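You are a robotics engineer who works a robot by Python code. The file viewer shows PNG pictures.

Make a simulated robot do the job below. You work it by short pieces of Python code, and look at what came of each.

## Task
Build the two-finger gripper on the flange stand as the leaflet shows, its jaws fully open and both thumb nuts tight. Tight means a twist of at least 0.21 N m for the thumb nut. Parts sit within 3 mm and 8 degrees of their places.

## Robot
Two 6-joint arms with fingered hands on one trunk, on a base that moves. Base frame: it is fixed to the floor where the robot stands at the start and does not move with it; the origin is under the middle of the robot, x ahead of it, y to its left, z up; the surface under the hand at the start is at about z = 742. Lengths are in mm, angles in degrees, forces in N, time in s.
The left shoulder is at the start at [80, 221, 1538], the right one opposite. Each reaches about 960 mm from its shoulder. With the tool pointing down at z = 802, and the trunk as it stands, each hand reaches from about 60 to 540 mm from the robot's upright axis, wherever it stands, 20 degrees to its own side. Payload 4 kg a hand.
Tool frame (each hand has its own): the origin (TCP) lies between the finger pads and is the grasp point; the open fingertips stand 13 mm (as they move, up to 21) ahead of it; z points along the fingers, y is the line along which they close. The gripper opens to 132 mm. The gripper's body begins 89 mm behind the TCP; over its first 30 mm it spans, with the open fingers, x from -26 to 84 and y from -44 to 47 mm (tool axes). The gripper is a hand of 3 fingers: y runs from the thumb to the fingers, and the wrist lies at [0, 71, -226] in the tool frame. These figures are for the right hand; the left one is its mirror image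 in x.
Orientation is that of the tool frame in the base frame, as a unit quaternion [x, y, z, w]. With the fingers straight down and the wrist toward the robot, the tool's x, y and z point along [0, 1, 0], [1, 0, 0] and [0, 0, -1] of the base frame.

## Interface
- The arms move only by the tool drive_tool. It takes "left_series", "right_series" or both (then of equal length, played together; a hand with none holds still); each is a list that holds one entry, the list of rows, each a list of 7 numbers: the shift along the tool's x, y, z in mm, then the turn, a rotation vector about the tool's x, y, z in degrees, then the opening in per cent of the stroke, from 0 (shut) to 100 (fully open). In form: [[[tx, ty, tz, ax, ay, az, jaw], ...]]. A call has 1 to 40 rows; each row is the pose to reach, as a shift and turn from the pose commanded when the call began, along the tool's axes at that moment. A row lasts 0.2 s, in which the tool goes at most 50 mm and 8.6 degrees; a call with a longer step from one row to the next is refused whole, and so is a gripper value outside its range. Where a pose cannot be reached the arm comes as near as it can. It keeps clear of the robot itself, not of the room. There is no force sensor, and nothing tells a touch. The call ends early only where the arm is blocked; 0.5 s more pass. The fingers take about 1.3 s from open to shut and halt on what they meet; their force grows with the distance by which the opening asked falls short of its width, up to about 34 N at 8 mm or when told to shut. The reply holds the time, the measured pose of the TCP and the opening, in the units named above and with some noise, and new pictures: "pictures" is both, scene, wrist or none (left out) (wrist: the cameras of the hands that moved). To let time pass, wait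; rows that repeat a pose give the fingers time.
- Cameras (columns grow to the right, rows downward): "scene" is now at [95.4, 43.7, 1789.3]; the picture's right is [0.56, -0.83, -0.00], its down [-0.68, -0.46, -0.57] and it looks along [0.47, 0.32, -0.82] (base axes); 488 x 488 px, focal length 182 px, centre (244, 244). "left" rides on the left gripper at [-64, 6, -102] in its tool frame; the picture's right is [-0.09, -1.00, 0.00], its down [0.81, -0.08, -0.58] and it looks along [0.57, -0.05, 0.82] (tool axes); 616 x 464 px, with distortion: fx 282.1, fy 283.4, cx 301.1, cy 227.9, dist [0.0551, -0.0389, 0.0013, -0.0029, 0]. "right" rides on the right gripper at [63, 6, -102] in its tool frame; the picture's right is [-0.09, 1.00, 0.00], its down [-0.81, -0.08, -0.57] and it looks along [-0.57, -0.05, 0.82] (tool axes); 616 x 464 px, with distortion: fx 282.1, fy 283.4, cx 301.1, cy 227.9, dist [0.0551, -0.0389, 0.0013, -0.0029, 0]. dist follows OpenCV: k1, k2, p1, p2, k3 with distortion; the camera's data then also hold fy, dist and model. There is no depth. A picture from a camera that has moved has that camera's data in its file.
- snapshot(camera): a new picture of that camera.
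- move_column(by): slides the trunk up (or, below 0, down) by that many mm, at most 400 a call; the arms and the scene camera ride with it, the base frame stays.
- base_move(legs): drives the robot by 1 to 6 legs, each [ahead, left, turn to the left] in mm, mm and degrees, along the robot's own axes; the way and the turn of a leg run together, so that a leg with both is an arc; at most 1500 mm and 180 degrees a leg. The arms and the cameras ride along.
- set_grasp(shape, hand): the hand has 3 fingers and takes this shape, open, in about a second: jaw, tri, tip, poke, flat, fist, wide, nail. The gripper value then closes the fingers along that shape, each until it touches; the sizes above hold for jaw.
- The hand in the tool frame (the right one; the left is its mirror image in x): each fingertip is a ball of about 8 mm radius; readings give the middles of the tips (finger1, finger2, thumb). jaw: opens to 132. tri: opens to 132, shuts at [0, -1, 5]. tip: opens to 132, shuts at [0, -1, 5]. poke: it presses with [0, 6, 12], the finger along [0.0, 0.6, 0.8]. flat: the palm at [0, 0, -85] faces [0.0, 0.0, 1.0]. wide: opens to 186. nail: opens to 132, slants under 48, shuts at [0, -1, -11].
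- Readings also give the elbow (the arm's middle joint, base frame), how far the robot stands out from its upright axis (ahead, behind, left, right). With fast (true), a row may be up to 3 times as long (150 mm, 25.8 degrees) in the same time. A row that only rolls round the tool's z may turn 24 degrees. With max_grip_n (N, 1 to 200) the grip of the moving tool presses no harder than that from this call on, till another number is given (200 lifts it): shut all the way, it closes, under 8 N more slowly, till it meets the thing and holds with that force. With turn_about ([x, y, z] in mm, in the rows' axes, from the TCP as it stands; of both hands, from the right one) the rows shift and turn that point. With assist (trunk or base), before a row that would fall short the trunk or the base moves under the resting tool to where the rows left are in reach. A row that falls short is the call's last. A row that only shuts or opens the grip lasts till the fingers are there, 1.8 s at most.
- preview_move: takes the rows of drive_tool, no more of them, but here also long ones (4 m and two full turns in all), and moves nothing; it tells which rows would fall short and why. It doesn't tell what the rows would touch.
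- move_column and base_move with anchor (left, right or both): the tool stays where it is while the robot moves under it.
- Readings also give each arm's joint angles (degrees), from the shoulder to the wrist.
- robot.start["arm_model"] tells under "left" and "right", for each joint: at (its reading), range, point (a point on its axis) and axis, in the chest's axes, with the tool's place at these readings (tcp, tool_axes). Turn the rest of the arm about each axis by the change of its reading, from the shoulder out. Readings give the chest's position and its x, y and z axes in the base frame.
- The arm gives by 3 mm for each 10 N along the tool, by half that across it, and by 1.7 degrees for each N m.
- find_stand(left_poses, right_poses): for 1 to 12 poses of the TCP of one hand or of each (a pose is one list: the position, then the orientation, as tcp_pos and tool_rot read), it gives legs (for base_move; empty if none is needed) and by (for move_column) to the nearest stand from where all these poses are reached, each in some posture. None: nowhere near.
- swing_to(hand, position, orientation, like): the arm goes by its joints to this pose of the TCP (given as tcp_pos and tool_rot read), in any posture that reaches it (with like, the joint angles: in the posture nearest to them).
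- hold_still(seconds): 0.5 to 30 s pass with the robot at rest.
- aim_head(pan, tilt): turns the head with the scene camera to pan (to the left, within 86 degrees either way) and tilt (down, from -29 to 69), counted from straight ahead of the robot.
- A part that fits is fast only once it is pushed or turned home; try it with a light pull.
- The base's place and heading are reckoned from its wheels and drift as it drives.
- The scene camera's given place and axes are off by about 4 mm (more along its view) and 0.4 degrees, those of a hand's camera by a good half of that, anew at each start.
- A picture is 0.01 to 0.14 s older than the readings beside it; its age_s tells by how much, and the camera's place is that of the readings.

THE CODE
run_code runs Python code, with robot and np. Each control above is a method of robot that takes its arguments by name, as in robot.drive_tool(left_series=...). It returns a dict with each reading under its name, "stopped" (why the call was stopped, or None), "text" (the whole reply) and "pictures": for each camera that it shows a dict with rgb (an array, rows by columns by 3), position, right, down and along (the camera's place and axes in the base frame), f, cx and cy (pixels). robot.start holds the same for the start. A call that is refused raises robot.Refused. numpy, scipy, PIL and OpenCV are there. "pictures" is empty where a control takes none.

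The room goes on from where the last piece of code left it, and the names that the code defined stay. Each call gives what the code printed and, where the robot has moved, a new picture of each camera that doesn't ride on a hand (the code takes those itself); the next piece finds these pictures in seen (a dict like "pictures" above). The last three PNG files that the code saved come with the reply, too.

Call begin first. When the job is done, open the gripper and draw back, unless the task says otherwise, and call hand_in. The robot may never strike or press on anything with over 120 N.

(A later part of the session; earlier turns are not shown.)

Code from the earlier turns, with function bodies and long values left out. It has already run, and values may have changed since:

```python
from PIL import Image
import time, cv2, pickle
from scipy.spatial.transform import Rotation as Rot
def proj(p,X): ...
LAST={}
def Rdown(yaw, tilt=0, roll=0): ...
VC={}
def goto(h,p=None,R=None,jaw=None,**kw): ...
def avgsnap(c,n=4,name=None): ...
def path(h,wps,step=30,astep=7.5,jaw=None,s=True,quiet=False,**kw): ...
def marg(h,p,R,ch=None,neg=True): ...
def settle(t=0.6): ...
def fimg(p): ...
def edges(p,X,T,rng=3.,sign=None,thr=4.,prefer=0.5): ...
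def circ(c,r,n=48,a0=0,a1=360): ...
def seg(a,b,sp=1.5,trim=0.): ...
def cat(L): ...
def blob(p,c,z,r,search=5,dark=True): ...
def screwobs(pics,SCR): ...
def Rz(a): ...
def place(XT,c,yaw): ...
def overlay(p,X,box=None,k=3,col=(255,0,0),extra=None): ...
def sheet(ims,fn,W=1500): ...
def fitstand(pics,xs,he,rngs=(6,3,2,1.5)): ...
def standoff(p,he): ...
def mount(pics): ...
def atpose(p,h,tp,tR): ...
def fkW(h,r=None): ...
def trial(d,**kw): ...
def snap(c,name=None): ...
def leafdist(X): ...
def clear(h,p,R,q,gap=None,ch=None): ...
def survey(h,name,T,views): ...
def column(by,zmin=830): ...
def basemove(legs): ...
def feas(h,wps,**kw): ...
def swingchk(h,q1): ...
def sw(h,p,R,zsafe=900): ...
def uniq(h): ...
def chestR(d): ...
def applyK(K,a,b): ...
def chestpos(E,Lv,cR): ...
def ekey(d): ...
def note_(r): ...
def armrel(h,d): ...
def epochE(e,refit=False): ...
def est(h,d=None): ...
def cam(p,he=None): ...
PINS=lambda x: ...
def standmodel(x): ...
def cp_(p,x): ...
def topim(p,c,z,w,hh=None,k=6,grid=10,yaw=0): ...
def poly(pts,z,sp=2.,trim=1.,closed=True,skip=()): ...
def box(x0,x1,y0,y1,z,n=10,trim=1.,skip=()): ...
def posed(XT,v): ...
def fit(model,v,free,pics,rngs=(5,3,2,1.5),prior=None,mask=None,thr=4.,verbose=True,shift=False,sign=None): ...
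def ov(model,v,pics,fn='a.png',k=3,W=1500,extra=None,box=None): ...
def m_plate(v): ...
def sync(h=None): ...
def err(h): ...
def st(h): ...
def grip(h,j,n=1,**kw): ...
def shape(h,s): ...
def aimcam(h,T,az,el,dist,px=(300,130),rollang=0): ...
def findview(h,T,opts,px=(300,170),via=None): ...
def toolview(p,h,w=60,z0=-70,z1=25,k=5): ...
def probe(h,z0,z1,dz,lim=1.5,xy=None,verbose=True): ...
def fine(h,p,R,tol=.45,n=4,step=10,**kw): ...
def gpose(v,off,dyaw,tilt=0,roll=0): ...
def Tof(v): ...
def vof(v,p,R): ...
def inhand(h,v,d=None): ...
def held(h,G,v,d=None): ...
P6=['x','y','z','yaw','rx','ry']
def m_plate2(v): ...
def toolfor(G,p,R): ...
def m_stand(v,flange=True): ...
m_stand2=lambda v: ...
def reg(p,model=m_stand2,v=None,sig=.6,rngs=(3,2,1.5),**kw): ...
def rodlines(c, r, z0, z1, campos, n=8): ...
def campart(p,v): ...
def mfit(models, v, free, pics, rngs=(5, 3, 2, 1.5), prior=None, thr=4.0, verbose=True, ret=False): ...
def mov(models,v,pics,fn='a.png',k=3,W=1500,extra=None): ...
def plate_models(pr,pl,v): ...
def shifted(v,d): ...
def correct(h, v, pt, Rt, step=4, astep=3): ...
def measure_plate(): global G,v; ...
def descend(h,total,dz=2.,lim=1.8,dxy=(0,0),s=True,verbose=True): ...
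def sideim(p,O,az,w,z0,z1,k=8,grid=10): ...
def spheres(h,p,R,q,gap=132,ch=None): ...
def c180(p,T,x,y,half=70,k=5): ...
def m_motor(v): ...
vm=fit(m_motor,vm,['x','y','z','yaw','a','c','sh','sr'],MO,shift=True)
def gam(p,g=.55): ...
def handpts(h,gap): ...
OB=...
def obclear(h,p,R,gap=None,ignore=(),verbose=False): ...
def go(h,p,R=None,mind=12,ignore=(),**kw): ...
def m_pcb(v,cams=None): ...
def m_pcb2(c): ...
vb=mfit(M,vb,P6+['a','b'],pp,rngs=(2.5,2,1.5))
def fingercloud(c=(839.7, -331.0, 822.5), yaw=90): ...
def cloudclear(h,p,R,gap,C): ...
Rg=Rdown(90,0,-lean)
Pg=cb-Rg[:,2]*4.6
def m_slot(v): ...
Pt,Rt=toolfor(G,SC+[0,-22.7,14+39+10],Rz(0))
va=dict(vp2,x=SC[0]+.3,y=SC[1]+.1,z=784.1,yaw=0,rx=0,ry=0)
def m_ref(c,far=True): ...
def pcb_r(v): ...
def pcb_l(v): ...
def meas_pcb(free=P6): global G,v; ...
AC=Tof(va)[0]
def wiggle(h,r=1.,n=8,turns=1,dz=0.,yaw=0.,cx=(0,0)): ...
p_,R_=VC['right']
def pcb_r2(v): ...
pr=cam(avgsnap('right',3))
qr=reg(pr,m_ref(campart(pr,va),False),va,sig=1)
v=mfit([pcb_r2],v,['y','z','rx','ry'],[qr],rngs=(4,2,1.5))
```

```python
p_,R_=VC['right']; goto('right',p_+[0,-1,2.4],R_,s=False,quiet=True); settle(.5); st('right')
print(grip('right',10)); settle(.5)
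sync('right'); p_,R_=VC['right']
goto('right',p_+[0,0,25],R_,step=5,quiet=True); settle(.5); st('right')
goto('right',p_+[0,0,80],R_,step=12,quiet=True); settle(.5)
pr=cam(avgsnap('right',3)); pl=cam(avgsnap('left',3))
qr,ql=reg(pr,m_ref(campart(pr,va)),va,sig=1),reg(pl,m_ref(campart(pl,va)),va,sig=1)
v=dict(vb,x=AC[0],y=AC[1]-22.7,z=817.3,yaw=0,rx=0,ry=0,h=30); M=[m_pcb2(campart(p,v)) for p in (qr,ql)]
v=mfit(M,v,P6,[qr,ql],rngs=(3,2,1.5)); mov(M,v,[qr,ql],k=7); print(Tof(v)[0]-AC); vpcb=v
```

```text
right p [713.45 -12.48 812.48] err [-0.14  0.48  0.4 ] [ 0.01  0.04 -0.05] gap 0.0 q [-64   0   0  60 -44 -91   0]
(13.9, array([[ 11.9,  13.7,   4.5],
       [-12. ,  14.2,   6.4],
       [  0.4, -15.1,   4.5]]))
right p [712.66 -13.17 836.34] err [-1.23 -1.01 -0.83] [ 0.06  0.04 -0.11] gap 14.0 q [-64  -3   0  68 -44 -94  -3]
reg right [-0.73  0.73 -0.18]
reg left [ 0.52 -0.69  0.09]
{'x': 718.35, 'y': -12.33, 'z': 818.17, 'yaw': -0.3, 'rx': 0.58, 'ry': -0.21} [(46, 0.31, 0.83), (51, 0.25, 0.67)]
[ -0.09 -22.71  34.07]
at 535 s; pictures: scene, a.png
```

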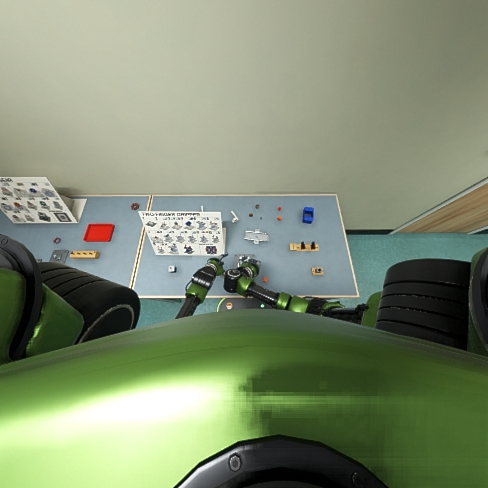

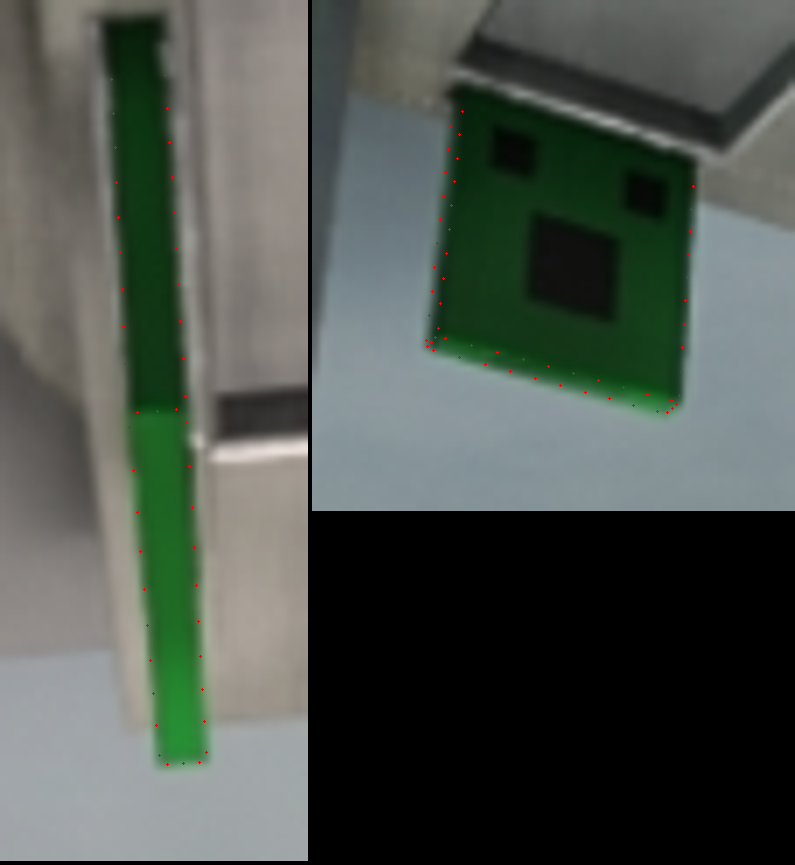

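```python
OB['pcb']=(702,735,-14.5,-10,818.2)
go('right',[700,-150,930],Rdown(110,0,-15)); grip('right',100)
go('left',[680,220,960],Rdown(210))
go('left',[660,380,1000],Rdown(250))
sw('left',[660,380,1000],Rdown(130))
Pg,Rg=gpose(vm,(0,.6,.6),90,8); Pt=AC+[0,.6,41.2+.6]
print(marg('left',Pg,Rg),marg('left',Pt,Rdown(90,8)),feas('left',[(Pg+[0,0,70],Rg),(Pg,Rg),(Pg+[0,0,60],Rg),([690,200,920],Rdown(95,0)),(Pt+[0,0,90],Rdown(90,8)),(Pt,Rdown(90,8))]))
```

```text
right p [ 699.83 -148.8   930.05] err [-0.17  1.2   0.05] [ 0.33 -0.37 -0.16] gap 14.0 q [-34 -25   0 109 -42 -83 -66]
left p [679.87 221.83 960.55] err [-0.13  1.83  0.55] [-0.23 -0.16  0.16] gap 131.7 q [ -11  -31    0  120  -29  -59 -130]
left hand would fall short: row 2 (row 2: the arm would meet the robot's body; short by 33.0 mm and 8.0 degrees; the last pose is in reach with the trunk moved by -100.0 mm; with assist the robot look
Traceback (most recent call last):
  File "code76", line 5, in <module>
    go('left',[660,380,1000],Rdown(250))
    ~~^^^^^^^^^^^^^^^^^^^^^^^^^^^^^^^^^^
  File "code62", line 27, in go
    m=feas(h,[(p,R)]); assert m>0.5,('infeasible',m)
                              ^^^^^
AssertionError: ('infeasible', -96)
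at 539 s; pictures: scene
```

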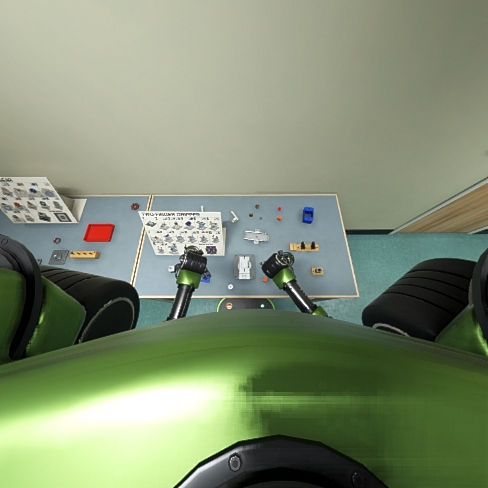

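```python
go('left',[690,330,1020],Rdown(255))
sw('left',[690,330,1020],Rdown(135))
Pg,Rg=gpose(vm,(0,.6,.6),90,8); Pt=AC+[0,.6,41.2+.6]
print(marg('left',Pg,Rg),marg('left',Pt,Rdown(90,8)),feas('left',[(Pg+[0,0,70],Rg),(Pg,Rg),(Pg+[0,0,60],Rg),([690,200,900],Rdown(100,0)),(Pt+[0,0,80],Rdown(90,8)),(Pt,Rdown(90,8))]))
```

```text
left p [ 688.01  328.32 1019.25] err [-1.99 -1.68 -0.75] [-0.36  0.1   0.04] gap 131.7 q [  10  -23    0  124  -36  -83 -117]
swing clearance 120 979
left p [ 690.42  330.06 1019.41] err [ 0.42  0.06 -0.59] [-0.18 -0.08  0.17] gap 131.7 q [ 39 -20   0 122  40 -96 102]
(np.float64(22.366142724291947), array([ 51.81,  17.37,   0.  ,  36.15,  30.05, -92.63,  32.94])) (np.float64(54.29494414680963), array([-20.83,  -6.97,   0.  ,  75.58,  52.94, -60.71,  86.81])) 6.113143170936624
at 546 s; pictures: scene
```

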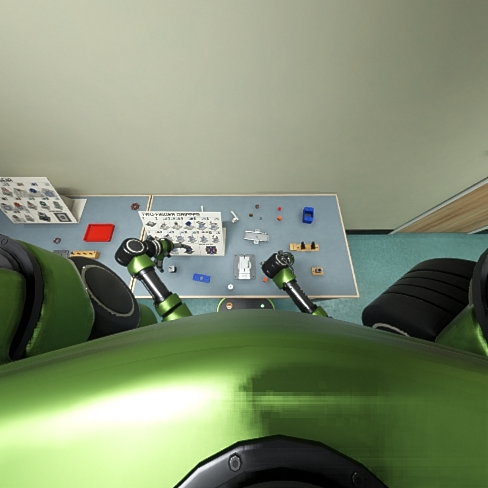

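```python
grip('left',37)
go('left',Pg+[0,0,60],Rg); fine('left',Pg+[0,0,35],Rg,n=2)
p=cam(avgsnap('left',3)); v=fit(m_motor,vm,['x','y','z','yaw'],[p],rngs=(3,2,1.5),prior=dict(z=.5)); ims=ov(m_motor,v,[p],None,k=4)
vm1=dict(vm,x=(v['x']+vm['x'])/2,y=(v['y']+vm['y'])/2); Pg,Rg=gpose(vm1,(0,.6,.6),90,8)
goto('left',Pg+[0,0,5],Rg,step=8,quiet=True); fine('left',Pg,Rg,n=3,tol=.6)
print(grip('left',0,max_grip_n=14)); settle(1); st('left'); print(LAST['left_fingertips'])
p=cam(avgsnap('left',3)); v=fit(m_motor,vm1,['x','y','z','yaw'],[p],rngs=(3,2,1.5),prior=dict(z=.5)); sheet(ims+ov(m_motor,v,[p],None,k=4,box=(200,100,420,300)),'a.png',1600)
```

```text
left p [694.91 432.23 843.93] err [-1.62  0.54  0.83] [-0.06  0.38  0.11] gap 49.2 q [  52    8    0   63   31 -107   42]
left at [696.03 431.59 817.97] err [-0.5  -0.1  -0.13] [0.36 0.07 0.1 ] tries 2
{'x': 695.64, 'y': 430.64, 'z': 782.45, 'yaw': 3.04} n 58 med 0.19 inl 0.81
left at [696.32 431.87 783.03] err [ 0.25  0.4  -0.07] [ 0.06 -0.2   0.07] tries 3
(31.6, array([[-11.9,  24.1,   4.6],
       [ 11.5,  24.2,   5. ],
       [ -0.2, -23.4,   3.1]]))
left p [696.37 431.94 782.97] err [ 0.31  0.47 -0.13] [ 0.06 -0.19  0.07] gap 31.7 q [ 52  16   0  40  30 -94  33]
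[[-11.6, 22.8, 4.7], [11.6, 22.6, 4.7], [-0.2, -23.4, 3.1]]
{'x': 695.76, 'y': 430.58, 'z': 782.96, 'yaw': 2.24} n 50 med 0.28 inl 0.7
at 561 s; pictures: scene, a.png
```

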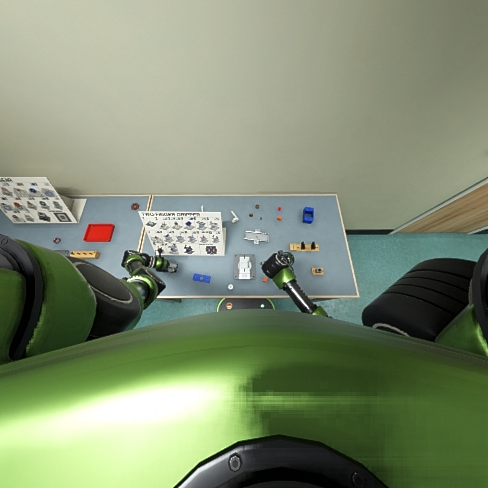

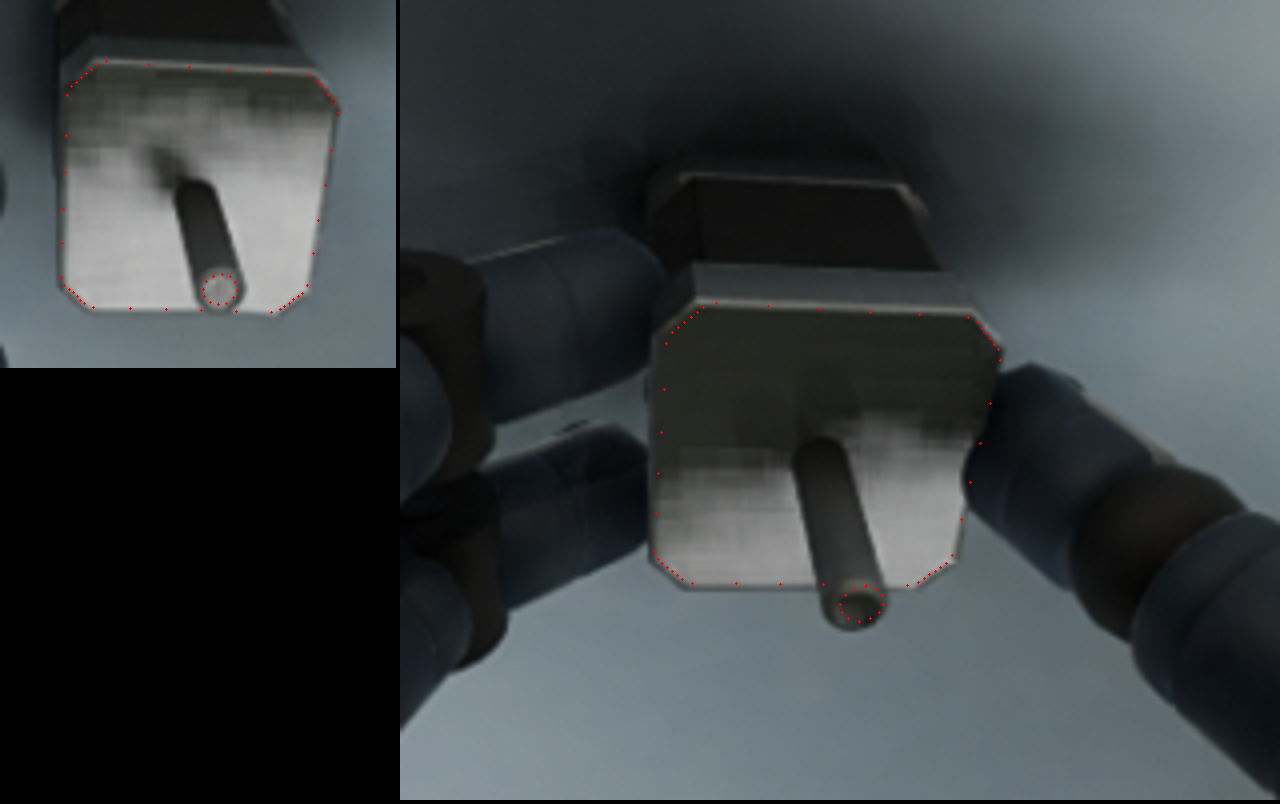

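```python
pA=p
goto('left',est('left')[0]+[0,0,4],Rg,step=1.5,quiet=True); settle(.5); pB=cam(avgsnap('left',3)); settle(4); pC=cam(avgsnap('left',3)); print(LAST['left_finger_gap'],LAST['left_fingertips'])
def crops(ps,box,k=4,fn='a.png',g=.7,W=1600):
    ims=[]
    for q in ps:
        im=Image.fromarray(gam(q,g)['rgb']).crop(box); ims.append(im.resize((im.width*k,im.height*k),Image.BICUBIC))
    if fn: sheet(ims,fn,W)
    return ims
def track(p1,p2,pts,r=7):
    a=cv2.cvtColor(p1['rgb'],cv2.COLOR_RGB2GRAY); b=cv2.cvtColor(p2['rgb'],cv2.COLOR_RGB2GRAY); P=np.array(pts,np.float32).reshape(-1,1,2)
    Q,s_,_=cv2.calcOpticalFlowPyrLK(a,b,P,None,winSize=(2*r+1,2*r+1),maxLevel=1); return (Q-P).reshape(-1,2)
pts=[(313,251),(274,175),(343,177),(268,245),(335,244),(305,211)]
print(track(pA,pB,pts),track(pB,pC,pts)); crops([pA,pB,pC],(240,130,370,270))
```

```text
31.7 [[-11.6, 22.8, 4.7], [11.6, 22.6, 4.7], [-0.2, -23.4, 3.1]]
[[-0.69 -0.41]
 [-0.38 -0.19]
 [-0.83 -0.56]
 [-0.39 -0.42]
 [ 0.08  0.02]
 [-0.3  -0.16]] [[ 0.26  0.02]
 [ 0.22 -0.02]
 [ 0.07 -0.  ]
 [ 0.05 -0.02]
 [ 0.08 -0.1 ]
 [ 0.24  0.02]]
at 566 s; pictures: scene, a.png
```

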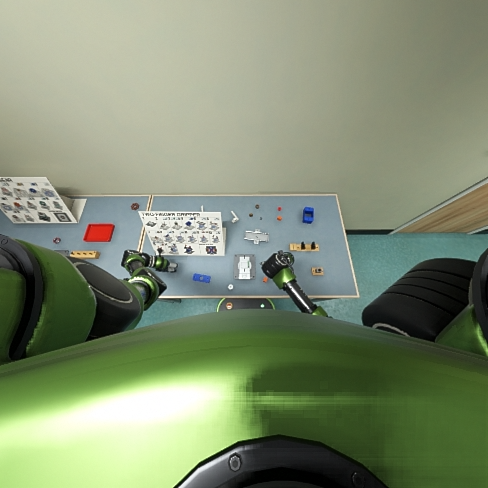

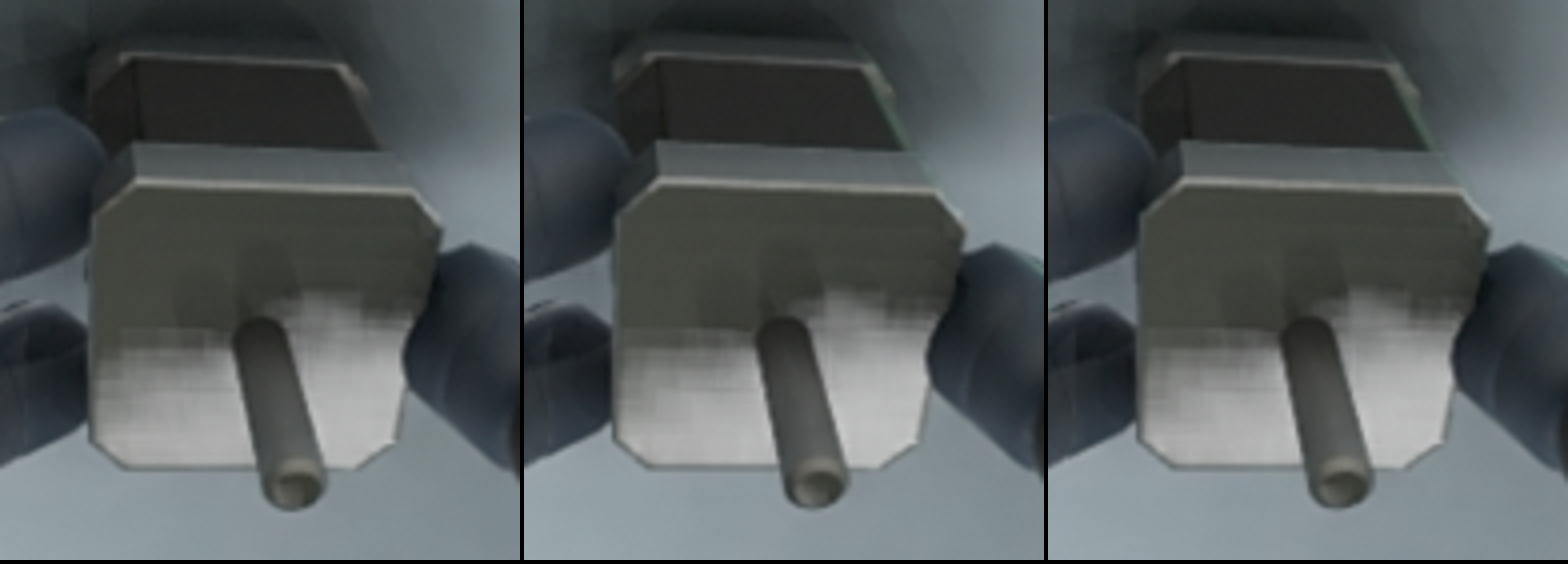

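```python
vm2=dict(vm,x=696.0,y=430.9,z=782.5,yaw=3.2,rx=0,ry=0); G=inhand('left',vm2,pA['rd'])
P,R=findview('right',AC+[0,0,15],[(205,28,240,0),(210,30,240,0),(215,30,250,0),(210,35,250,15)]); print(P,marg('right',P,R),obclear('right',P,R))
go('right',P,R)
del OB['motor']
go('left',est('left')[0]+[0,0,55],Rg,step=15)
Pt,Rt=toolfor(G,AC+[0,0,41.2+12],Rz(0))
go('left',Pt+[-10,120,8],Rt,step=25)
go('left',Pt+[0,1,0],Rt,step=15,mind=3); settle()
pr=cam(avgsnap('right',3)); pl=cam(avgsnap('left',3))
def m_motorbox(v):
    a=17.5;c=4; o=[(a,-a+c),(a,a-c),(a-c,a),(-a+c,a),(-a,a-c),(-a,-a+c),(-a+c,-a),(a-c,-a)]
    return cat([poly(o,-.5,-6,.7),poly(o,-41,-6,.7),circ([0,0,24],2,12)])
v=held('left',G,vm2)
for p,fn in ((pr,'a.png'),(pl,'b.png')): ov(m_motorbox,v,[gam(p,.7)],fn,k=3,box=(130,20,480,340),extra=posed(m_slot(va),va)[0])
```

```text
(205, 28, 240, 0) [628.54 -31.96 871.43] 26.4
[628.54 -31.96 871.43] (np.float64(26.36912299317882), array([-80.63, -23.01,   0.  ,  90.47, -49.35, -88.4 , -10.53])) (np.float64(68.35635059518225), 'rod1')
right p [626.46 -32.61 871.61] err [-2.08 -0.64  0.18] [-0.17  0.38 -0.12] gap 131.0 q [-82 -24   0  91 -49 -89 -10]
left p [696.87 431.98 841.55] err [-0.49 -0.27 -0.  ] [0.07 0.41 0.09] gap 31.7 q [  52    8    0   62   31 -107   42]
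left p [709.32 131.61 845.29] err [ 0.46  0.21 -0.47] [-0.09 -0.11 -0.2 ] gap 31.6 q [  3 -14   0  85  49 -79  75]
left p [719.79  12.62 840.6 ] err [0.93 0.22 2.84] [-0.01 -0.09 -0.21] gap 31.6 q [-21  -9   0  80  52 -61  90]
at 576 s; pictures: scene, a.png, b.png
```

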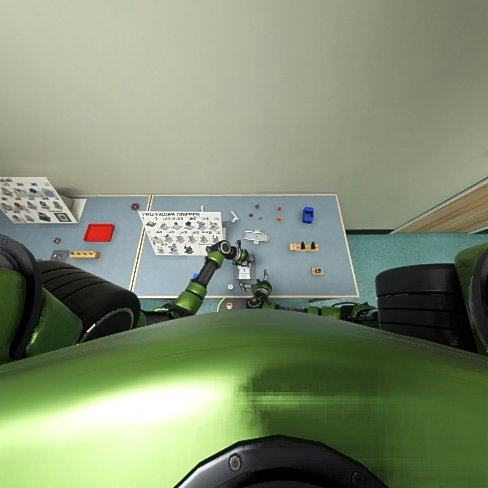

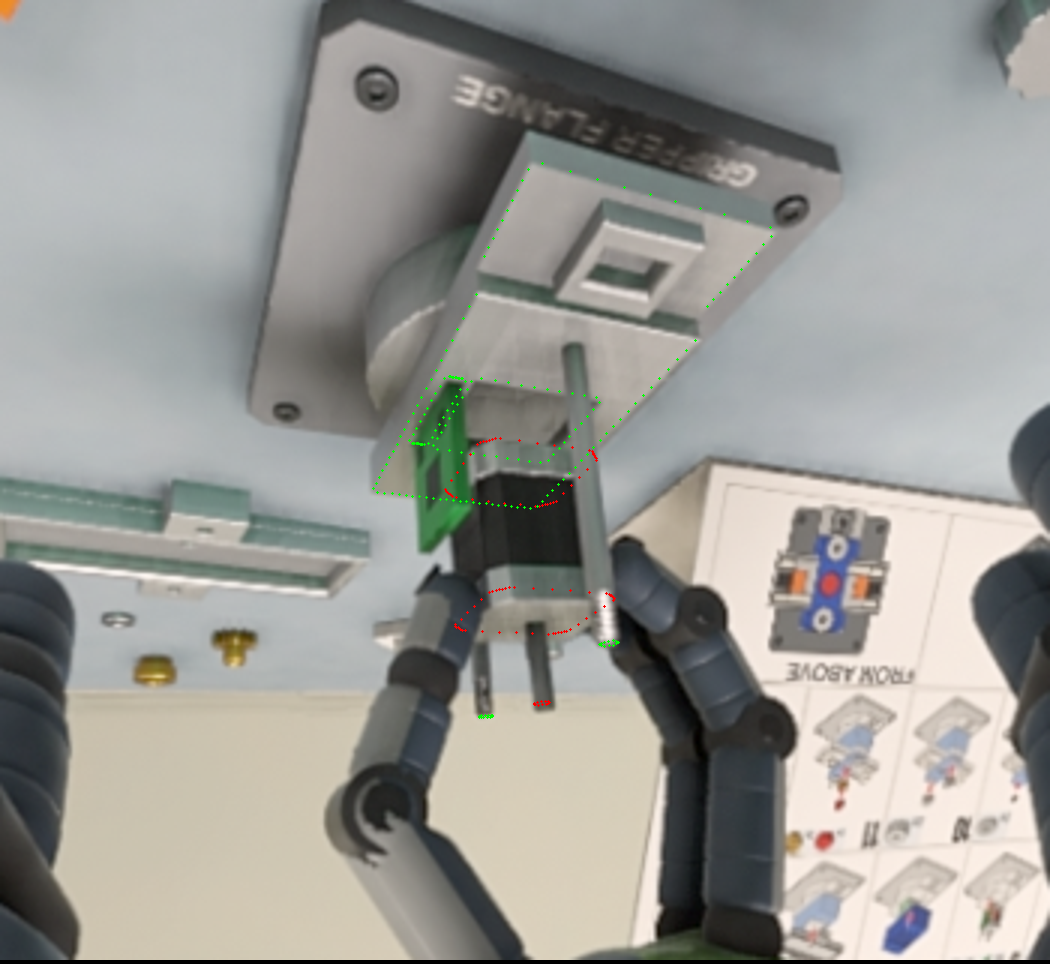

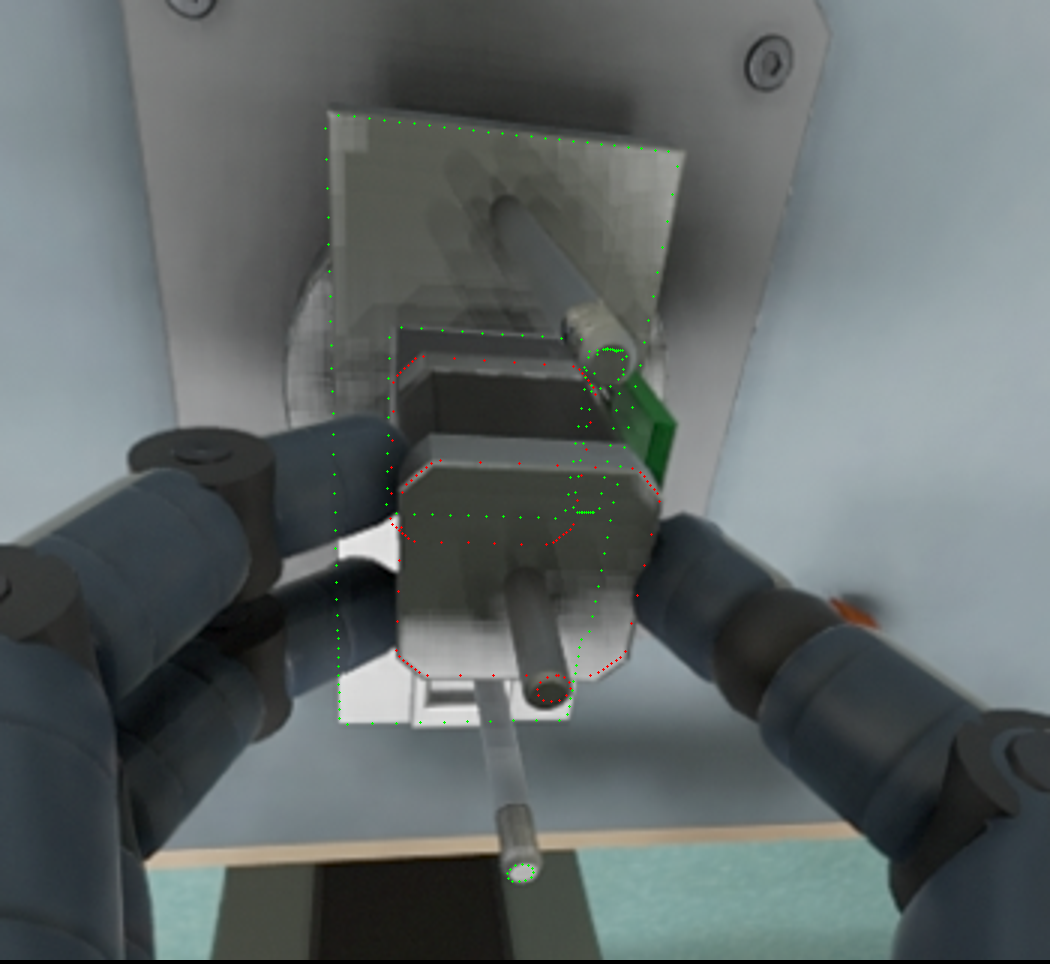

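```python
def m_ref2(c,vis):
    def m(v):
        D={'L':seg([-48,28.9,0],[48,28.9,0],-16),'R':seg([-48,-28.9,0],[48,-28.9,0],-16),'N':seg([-50,-27,0],[-50,27,0],-12),'F':seg([50,-27,0],[50,27,0],-12),
           'l':seg([-78,28.9,-5],[-53,28.9,-5],-6),'r':seg([-78,-28.9,-5],[-53,-28.9,-5],-6),'n':seg([-80,-27,-5],[-80,27,-5],-10),'1':rodlines([-38,0],3,4,62,c,8),'2':rodlines([38,0],3,4,62,c,8),'3':rodlines([38,0],3,50,64,c,4),'4':rodlines([-38,0],3,45,64,c,5),
           'b':seg([-78,-28.9,-13],[48,-28.9,-13],-14),'B':seg([-78,28.9,-13],[48,28.9,-13],-14),'m':seg([-80,-27,-13],[-80,27,-13],-10),
           's':cat([circ([i*62.8-.3,j*52.83-.1,-32.1],4.73,12) for i in (1,-1) for j in (1,-1)])}
        return cat([D[k] for k in vis])
    return m
def regA(p,vis,**kw): return reg(p,m_ref2(campart(p,va),vis),va,sig=1,**kw)
def mot_r(c):
    def m(v):
        a,H=v['a'],v['H']
        return cat([seg([-a,-12,z],[-a,8,z],-8) for z in (0,-H,-v['b1'],-H+v['b1'])]+[rodlines([0,0],v['sr'],10,22,c,6),seg([-a+4,-a,-10],[-a+4,-a,-30],-6),seg([-a,-a+4,-2],[-a,-a+4,-H+2],-10)])
    return m
def mot_l(c):
    def m(v):
        a,H=v['a'],v['H']; o=[(a,-a+4),(a,a-4),(a-4,a),(-a+4,a),(-a,a-4),(-a,-a+4),(-a+4,-a),(a-4,-a)]
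        return cat([poly(o,-.3,-6,.7),seg([a,-10,-H],[a,12,-H],-8),seg([a,-10,-v['b1']],[a,12,-v['b1']],-8),seg([a,-10,-H+v['b1']],[a,12,-H+v['b1']],-8),rodlines([0,0],v['sr'],3,22,c,8)])
    return m
def meas_motor(free):
    global v,G
    pr=cam(avgsnap('right',3)); pl=cam(avgsnap('left',3)); qr,ql=regA(pr,'RNlrnbm13s'),regA(pl,'LF24s')
    v=shifted(held('left',G,v),ql['shift']); M=[mot_r(campart(qr,v)),mot_l(campart(ql,v))]
    v=mfit(M,v,free,[qr,ql],rngs=(4,3,2,1.5),prior=dict(rx=2,ry=2,yaw=2)); G=inhand('left',shifted(v,-ql['shift']))
    c,R=Tof(v); print('bottom rel',c+R@[0,0,-v['H']]-AC); mov(M,v,[gam(qr,.7),gam(ql,.7)],k=6,extra=posed(box(-18.6,18.6,-18.6,18.6,0,12),va)[0])
v=dict(v,a=17.4,H=42,b1=8,sr=2.8)
meas_motor(P6+['a','H','b1','sr'])
```

```text
reg right [-0.31  0.37 -0.33]
reg left [-0.66  0.46 -0.78]
{'x': 719.79, 'y': 12.29, 'z': 841.64, 'yaw': 0.64, 'rx': -1.54, 'ry': 0.08, 'a': 17.49, 'H': 42.86, 'b1': 8.81, 'sr': 2.97} [(54, 0.23, 0.85), (82, 0.22, 0.72)]
bottom rel [ 1.3   0.76 14.69]
at 576 s; pictures: a.png
```

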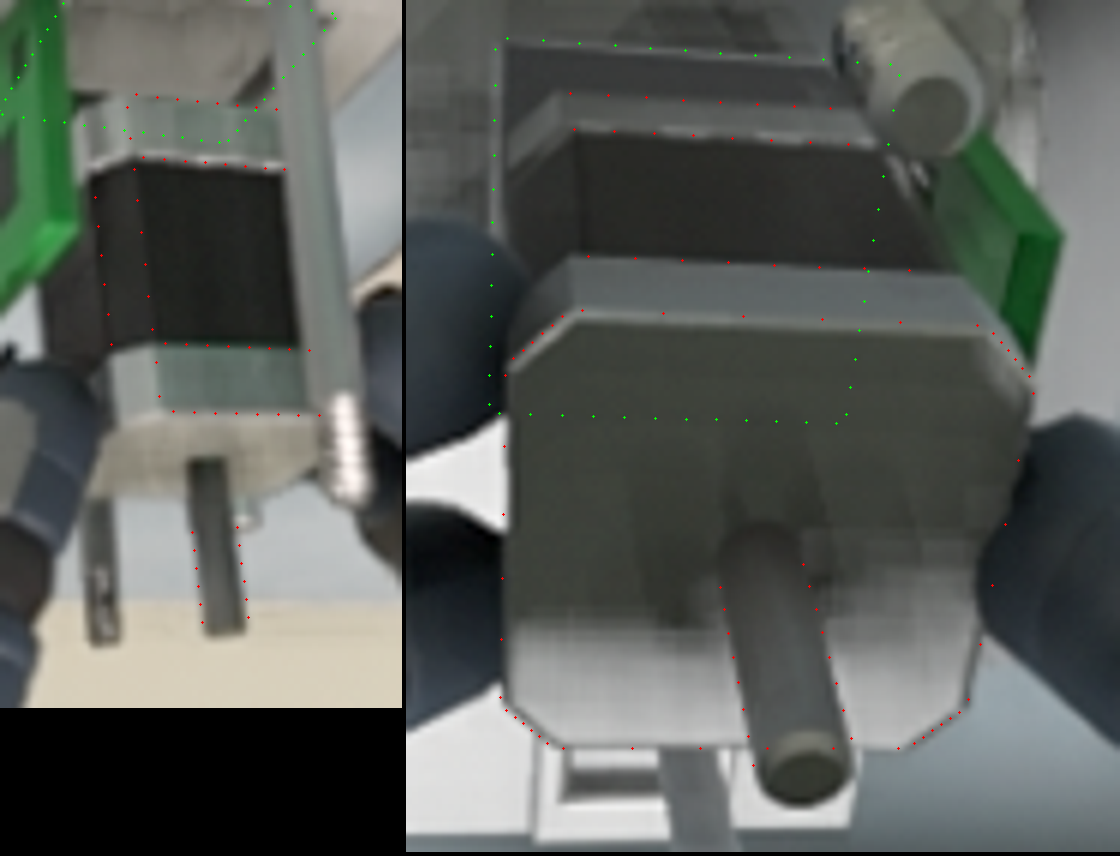

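```python
correct('left',v,AC+[0,0,v['H']+2.5],Rz(0)); meas_motor(P6)
c,R=Tof(v); b=c+R@[0,0,-v['H']]-AC
if np.hypot(*b[:2])>.55:
    correct('left',v,AC+[0,0,v['H']+1.5],Rz(0)); meas_motor(P6)
```

```text
reg right [-0.32  0.34 -0.41]
reg left [-0.36  0.5  -0.34]
{'x': 717.27, 'y': 8.35, 'z': 830.72, 'yaw': -0.01, 'rx': 1.55, 'ry': 0.18} [(54, 0.21, 0.89), (81, 0.31, 0.68)]
bottom rel [-1.3  -0.87  3.77]
reg right [-0.36  0.35 -0.38]
reg left [-0.4   0.21 -0.32]
{'x': 718.02, 'y': 10.71, 'z': 829.87, 'yaw': 0.35, 'rx': 0.43, 'ry': -0.14} [(49, 0.19, 0.9), (78, 0.31, 0.74)]
bottom rel [-0.31  0.65  2.91]
at 579 s; pictures: scene, a.png
```

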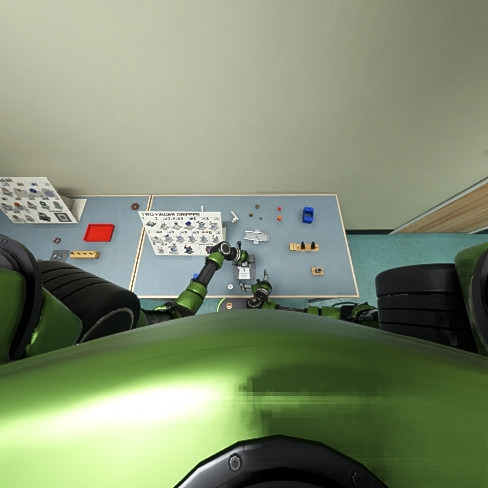

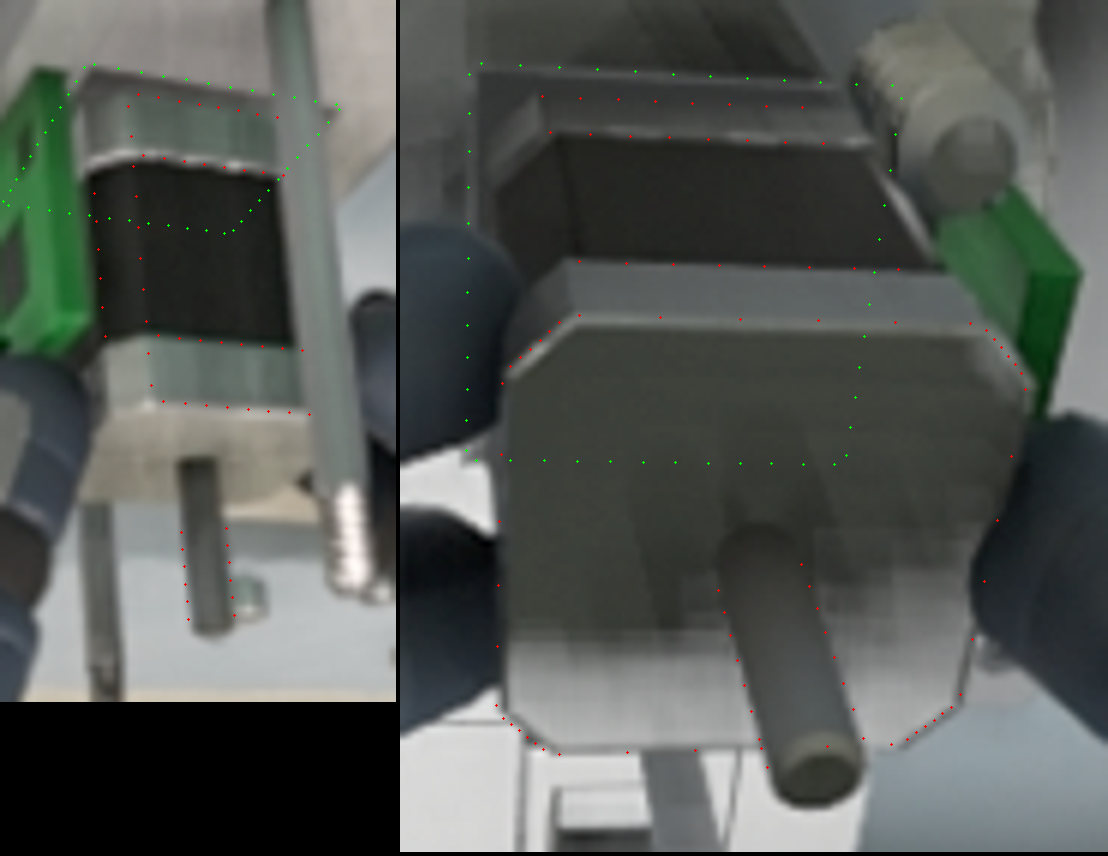

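```python
pD=avgsnap('left',3); pr=cam(avgsnap('right',3)); st('left'); print(LAST['left_fingertips'])
print(track(pC,pD,[(313,251),(274,175),(343,177),(268,245),(335,244),(272,144)]))
ims=crops([pC,pD],(240,130,390,270),fn=None); u,w=proj(pr,AC+[0,-22,36]).astype(int)
sheet(ims+[i.rotate(180) for i in crops([pr],(u-45,w-50,u+75,w+50),k=8,fn=None)],'a.png')
```

```text
left p [717.96  11.95 828.51] err [-0.3   0.35  1.45] [-0.3  -0.19 -0.04] gap 31.9 q [-21  -8   0  77  53 -60  87]
[[-11.5, 22.4, 5.2], [12.5, 21.9, 5.0], [0.0, -25.1, 4.2]]
[[ 4.16 -0.78]
 [ 2.52 -0.13]
 [14.76  7.84]
 [60.11 12.28]
 [ 1.13 -0.71]
 [-1.81 -0.82]]
at 579 s; pictures: a.png
```

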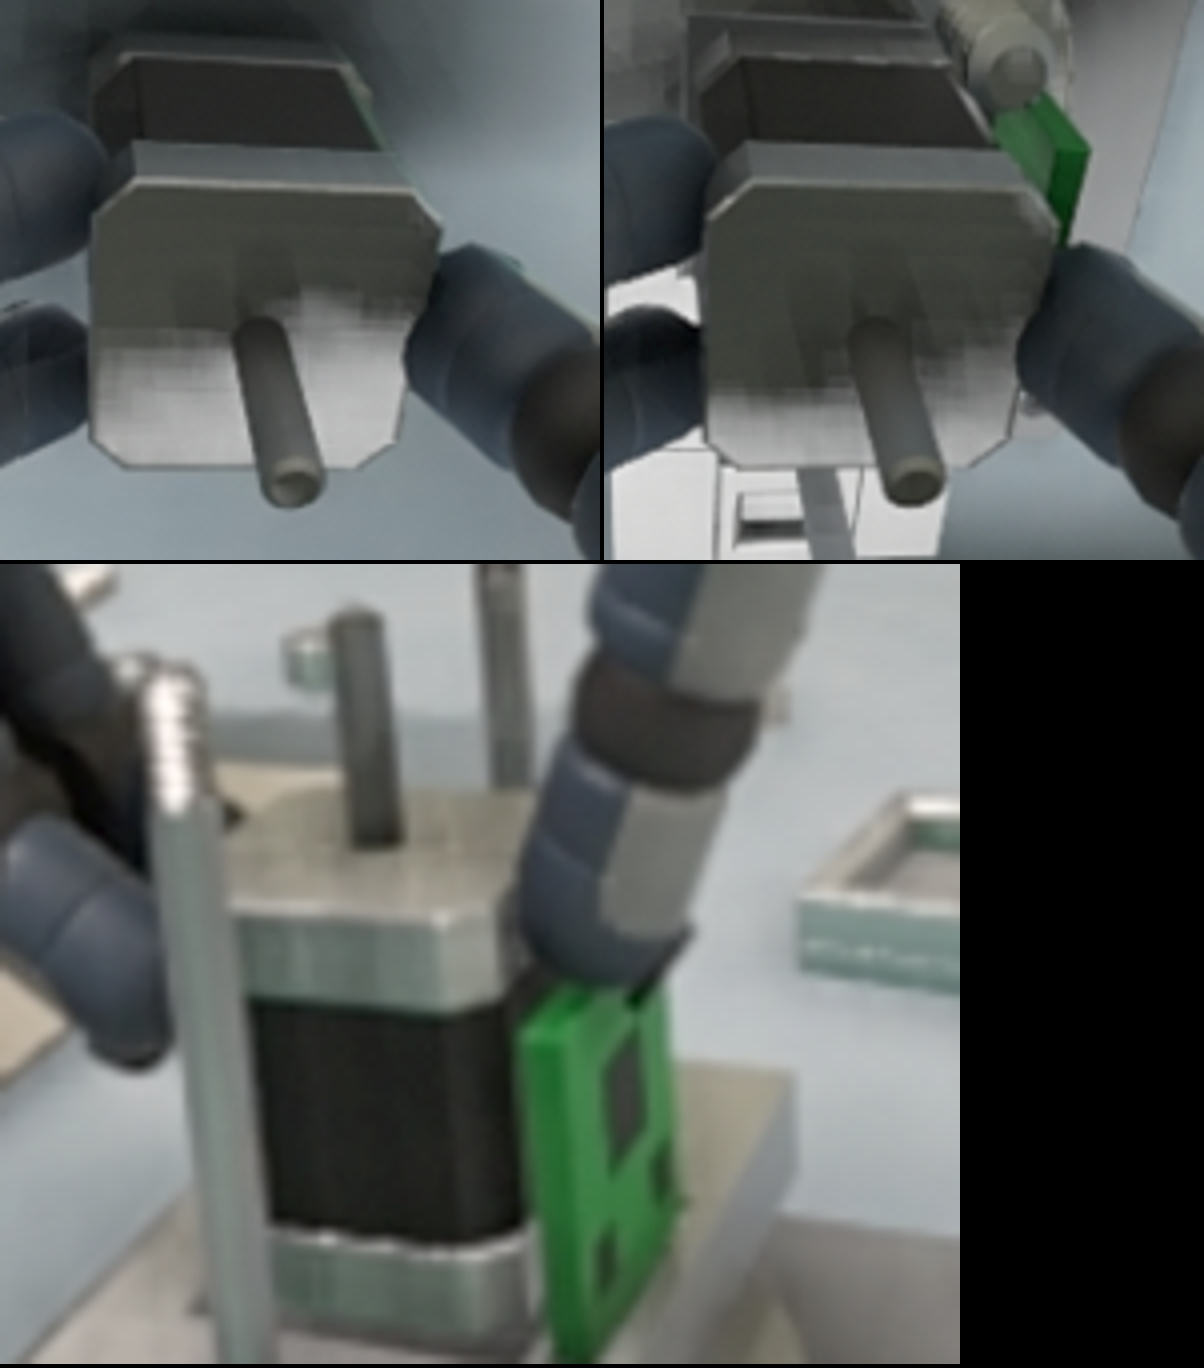

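```python
def Rx(a): return Rot.from_euler('x',a,degrees=True).as_matrix()
def tiltpose(a,ze,ye=17.1):
    R=Rx(-a); c=AC+[0,ye,ze]-R@[0,17.5,-v['H']]; return c,R
sh=np.array([-.4,.3,-.33])
w=[toolfor(G,tiltpose(a,z)[0]-sh,tiltpose(a,z)[1]) for a,z in ((0,4),(2.5,2.6),(5,1))]
path('left',w,step=2,astep=1.5,quiet=True); settle(.5); st('left'); meas_motor(P6)
c,R=Tof(v); print('edges',c+R@[0,17.5,-v['H']]-AC,c+R@[0,-17.5,-v['H']]-AC)
```

```text
left p [718.14  15.28 826.08] err [-0.24  0.51 -1.76] [0.39 0.06 0.06] gap 31.9 q [-17  -8   0  75  60 -63  80]
reg right [-0.29  0.39 -0.34]
reg left [-0.47 -0.01 -0.43]
{'x': 718.31, 'y': 13.94, 'z': 827.7, 'yaw': -0.13, 'rx': -4.94, 'ry': -0.49} [(52, 0.18, 0.79), (83, 0.44, 0.58)]
bottom rel [ 0.23 -0.13  0.9 ]
edges [ 0.28 17.31 -0.61] [  0.18 -17.56   2.41]
at 581 s; pictures: scene, a.png
```

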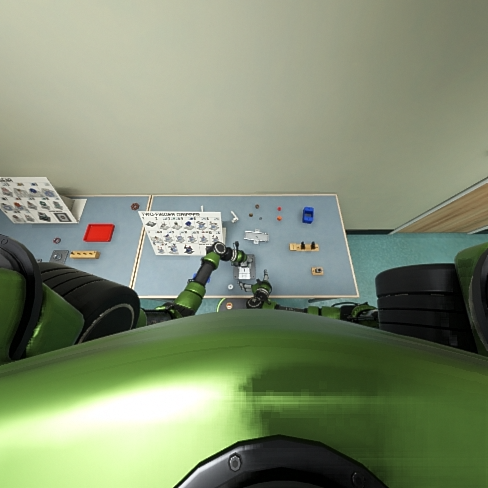

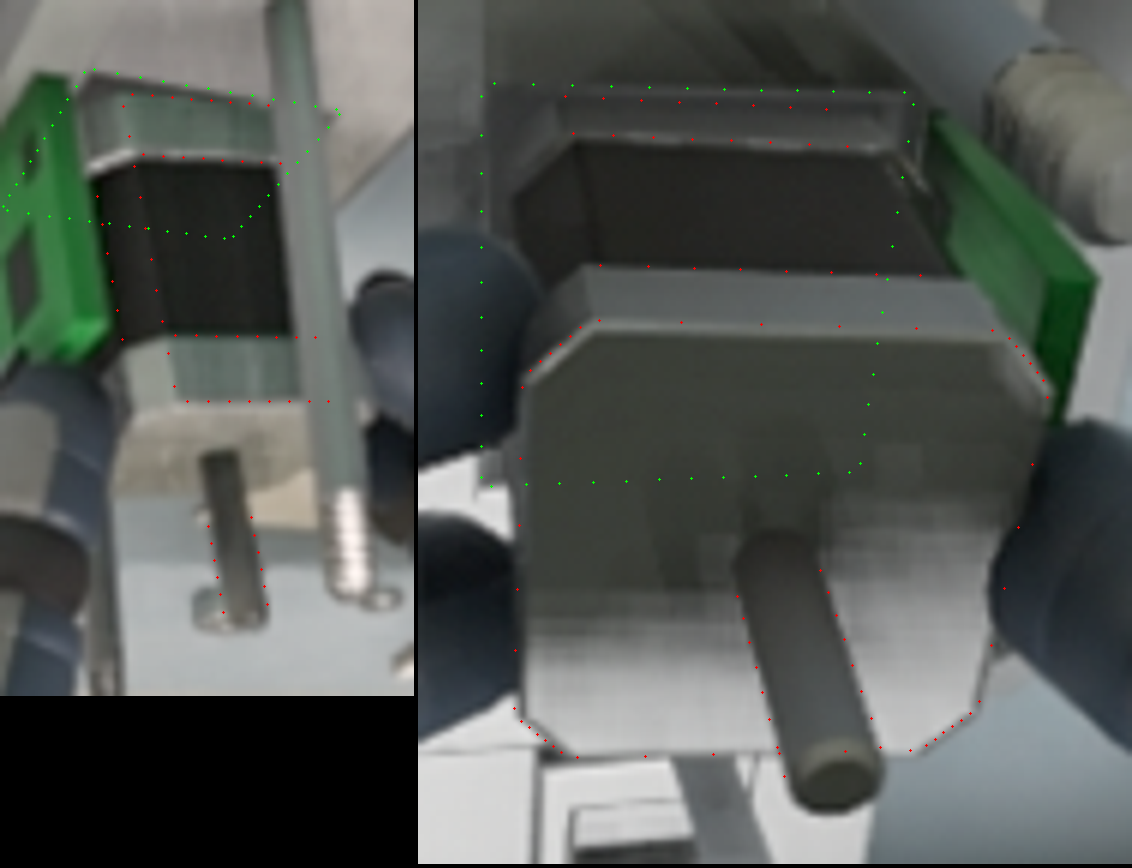

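```python
sh=np.array([-.45,0,-.4])
w=[toolfor(G,tiltpose(a,z,17.0)[0]-sh,tiltpose(a,z)[1]) for a,z in ((7.5,-2.4),(10,-4.4))]
path('left',w,step=1.5,astep=1.2,quiet=True); settle(.5); st('left'); meas_motor(P6)
c,R=Tof(v); print('edges',c+R@[0,17.5,-v['H']]-AC,c+R@[0,-17.5,-v['H']]-AC)
```

```text
left p [718.36  18.88 823.3 ] err [0.14 0.15 0.1 ] [-0.13  0.19 -0.14] gap 31.9 q [-13  -7   0  71  65 -67  73]
reg right [-0.36  0.31 -0.33]
reg left [ 0.21  0.42 -0.74]
{'x': 719.32, 'y': 18.17, 'z': 824.94, 'yaw': -0.58, 'rx': -10.39, 'ry': 0.76} [(51, 0.2, 0.78), (77, 0.23, 0.73)]
bottom rel [ 0.25  0.06 -1.31]
edges [ 0.38 17.27 -4.47] [  0.12 -17.15   1.84]
at 583 s; pictures: scene, a.png
```

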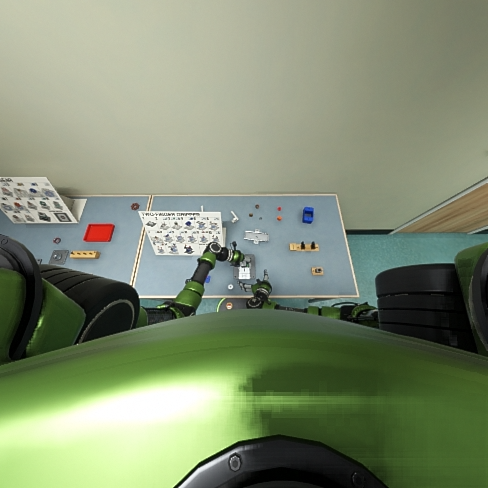

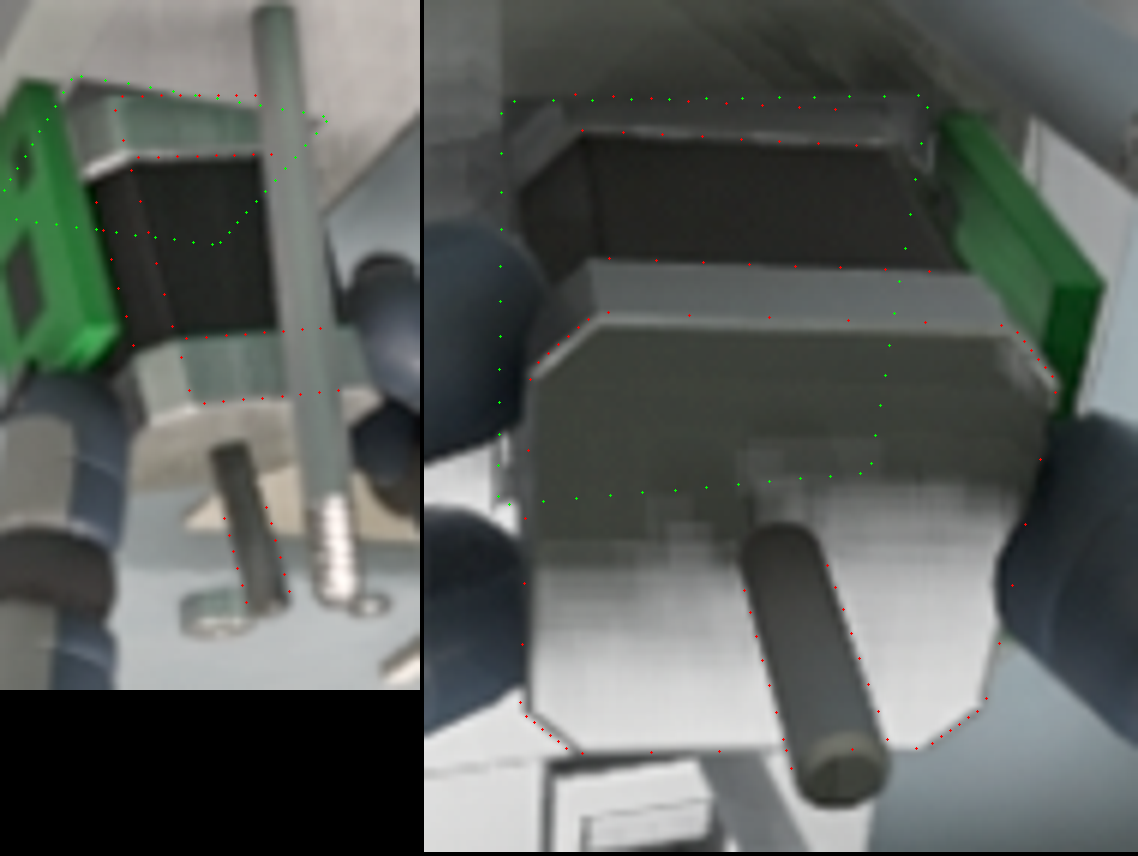

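```python
p_,R_=VC['left']
path('left',[(p_+[0,0,0],R_,27),(p_+[0,0,.7],R_,30),(p_+[0,0,1.5],R_,33),(p_+[0,0,3],R_,37),(p_+[0,0,6],R_,38)],s=False,step=3); settle(.5)
goto('left',p_+[0,0,45],R_,step=8,quiet=True); settle(.5)
pr=cam(avgsnap('right',3)); pl=cam(avgsnap('left',3)); qr,ql=regA(pr,'RNlrnbm13s'),regA(pl,'LF24s')
v=dict(v,x=AC[0],y=AC[1],z=AC[2]+38,yaw=0,rx=0,ry=0); M=[mot_r(campart(qr,v)),mot_l(campart(ql,v))]
v=mfit(M,v,P6,[qr,ql],rngs=(4,3,2,1.5)); print(Tof(v)[0]-AC); vmot=v
u,w=proj(pr,AC+[0,0,25]).astype(int); sheet([i.rotate(180) for i in crops([pr],(u-70,w-70,u+70,w+70),k=6,fn=None)]+ov(M[1],v,[gam(ql,.7)],None,k=6),'a.png')
```

```text
left p [717.5   18.17 828.51] err [-0.72 -0.56 -0.69] [ 0.04  0.2  -0.06] gap 50.1 q [-13  -8   0  73  65 -67  74]
reg right [-0.27  0.44 -0.33]
reg left [-0.6   0.2   0.03]
{'x': 718.87, 'y': 11.09, 'z': 822.3, 'yaw': -0.39, 'rx': 0.85, 'ry': 0.31} [(46, 0.35, 0.78), (84, 0.19, 0.83)]
[ 0.43  0.71 38.2 ]
at 588 s; pictures: scene, a.png
```

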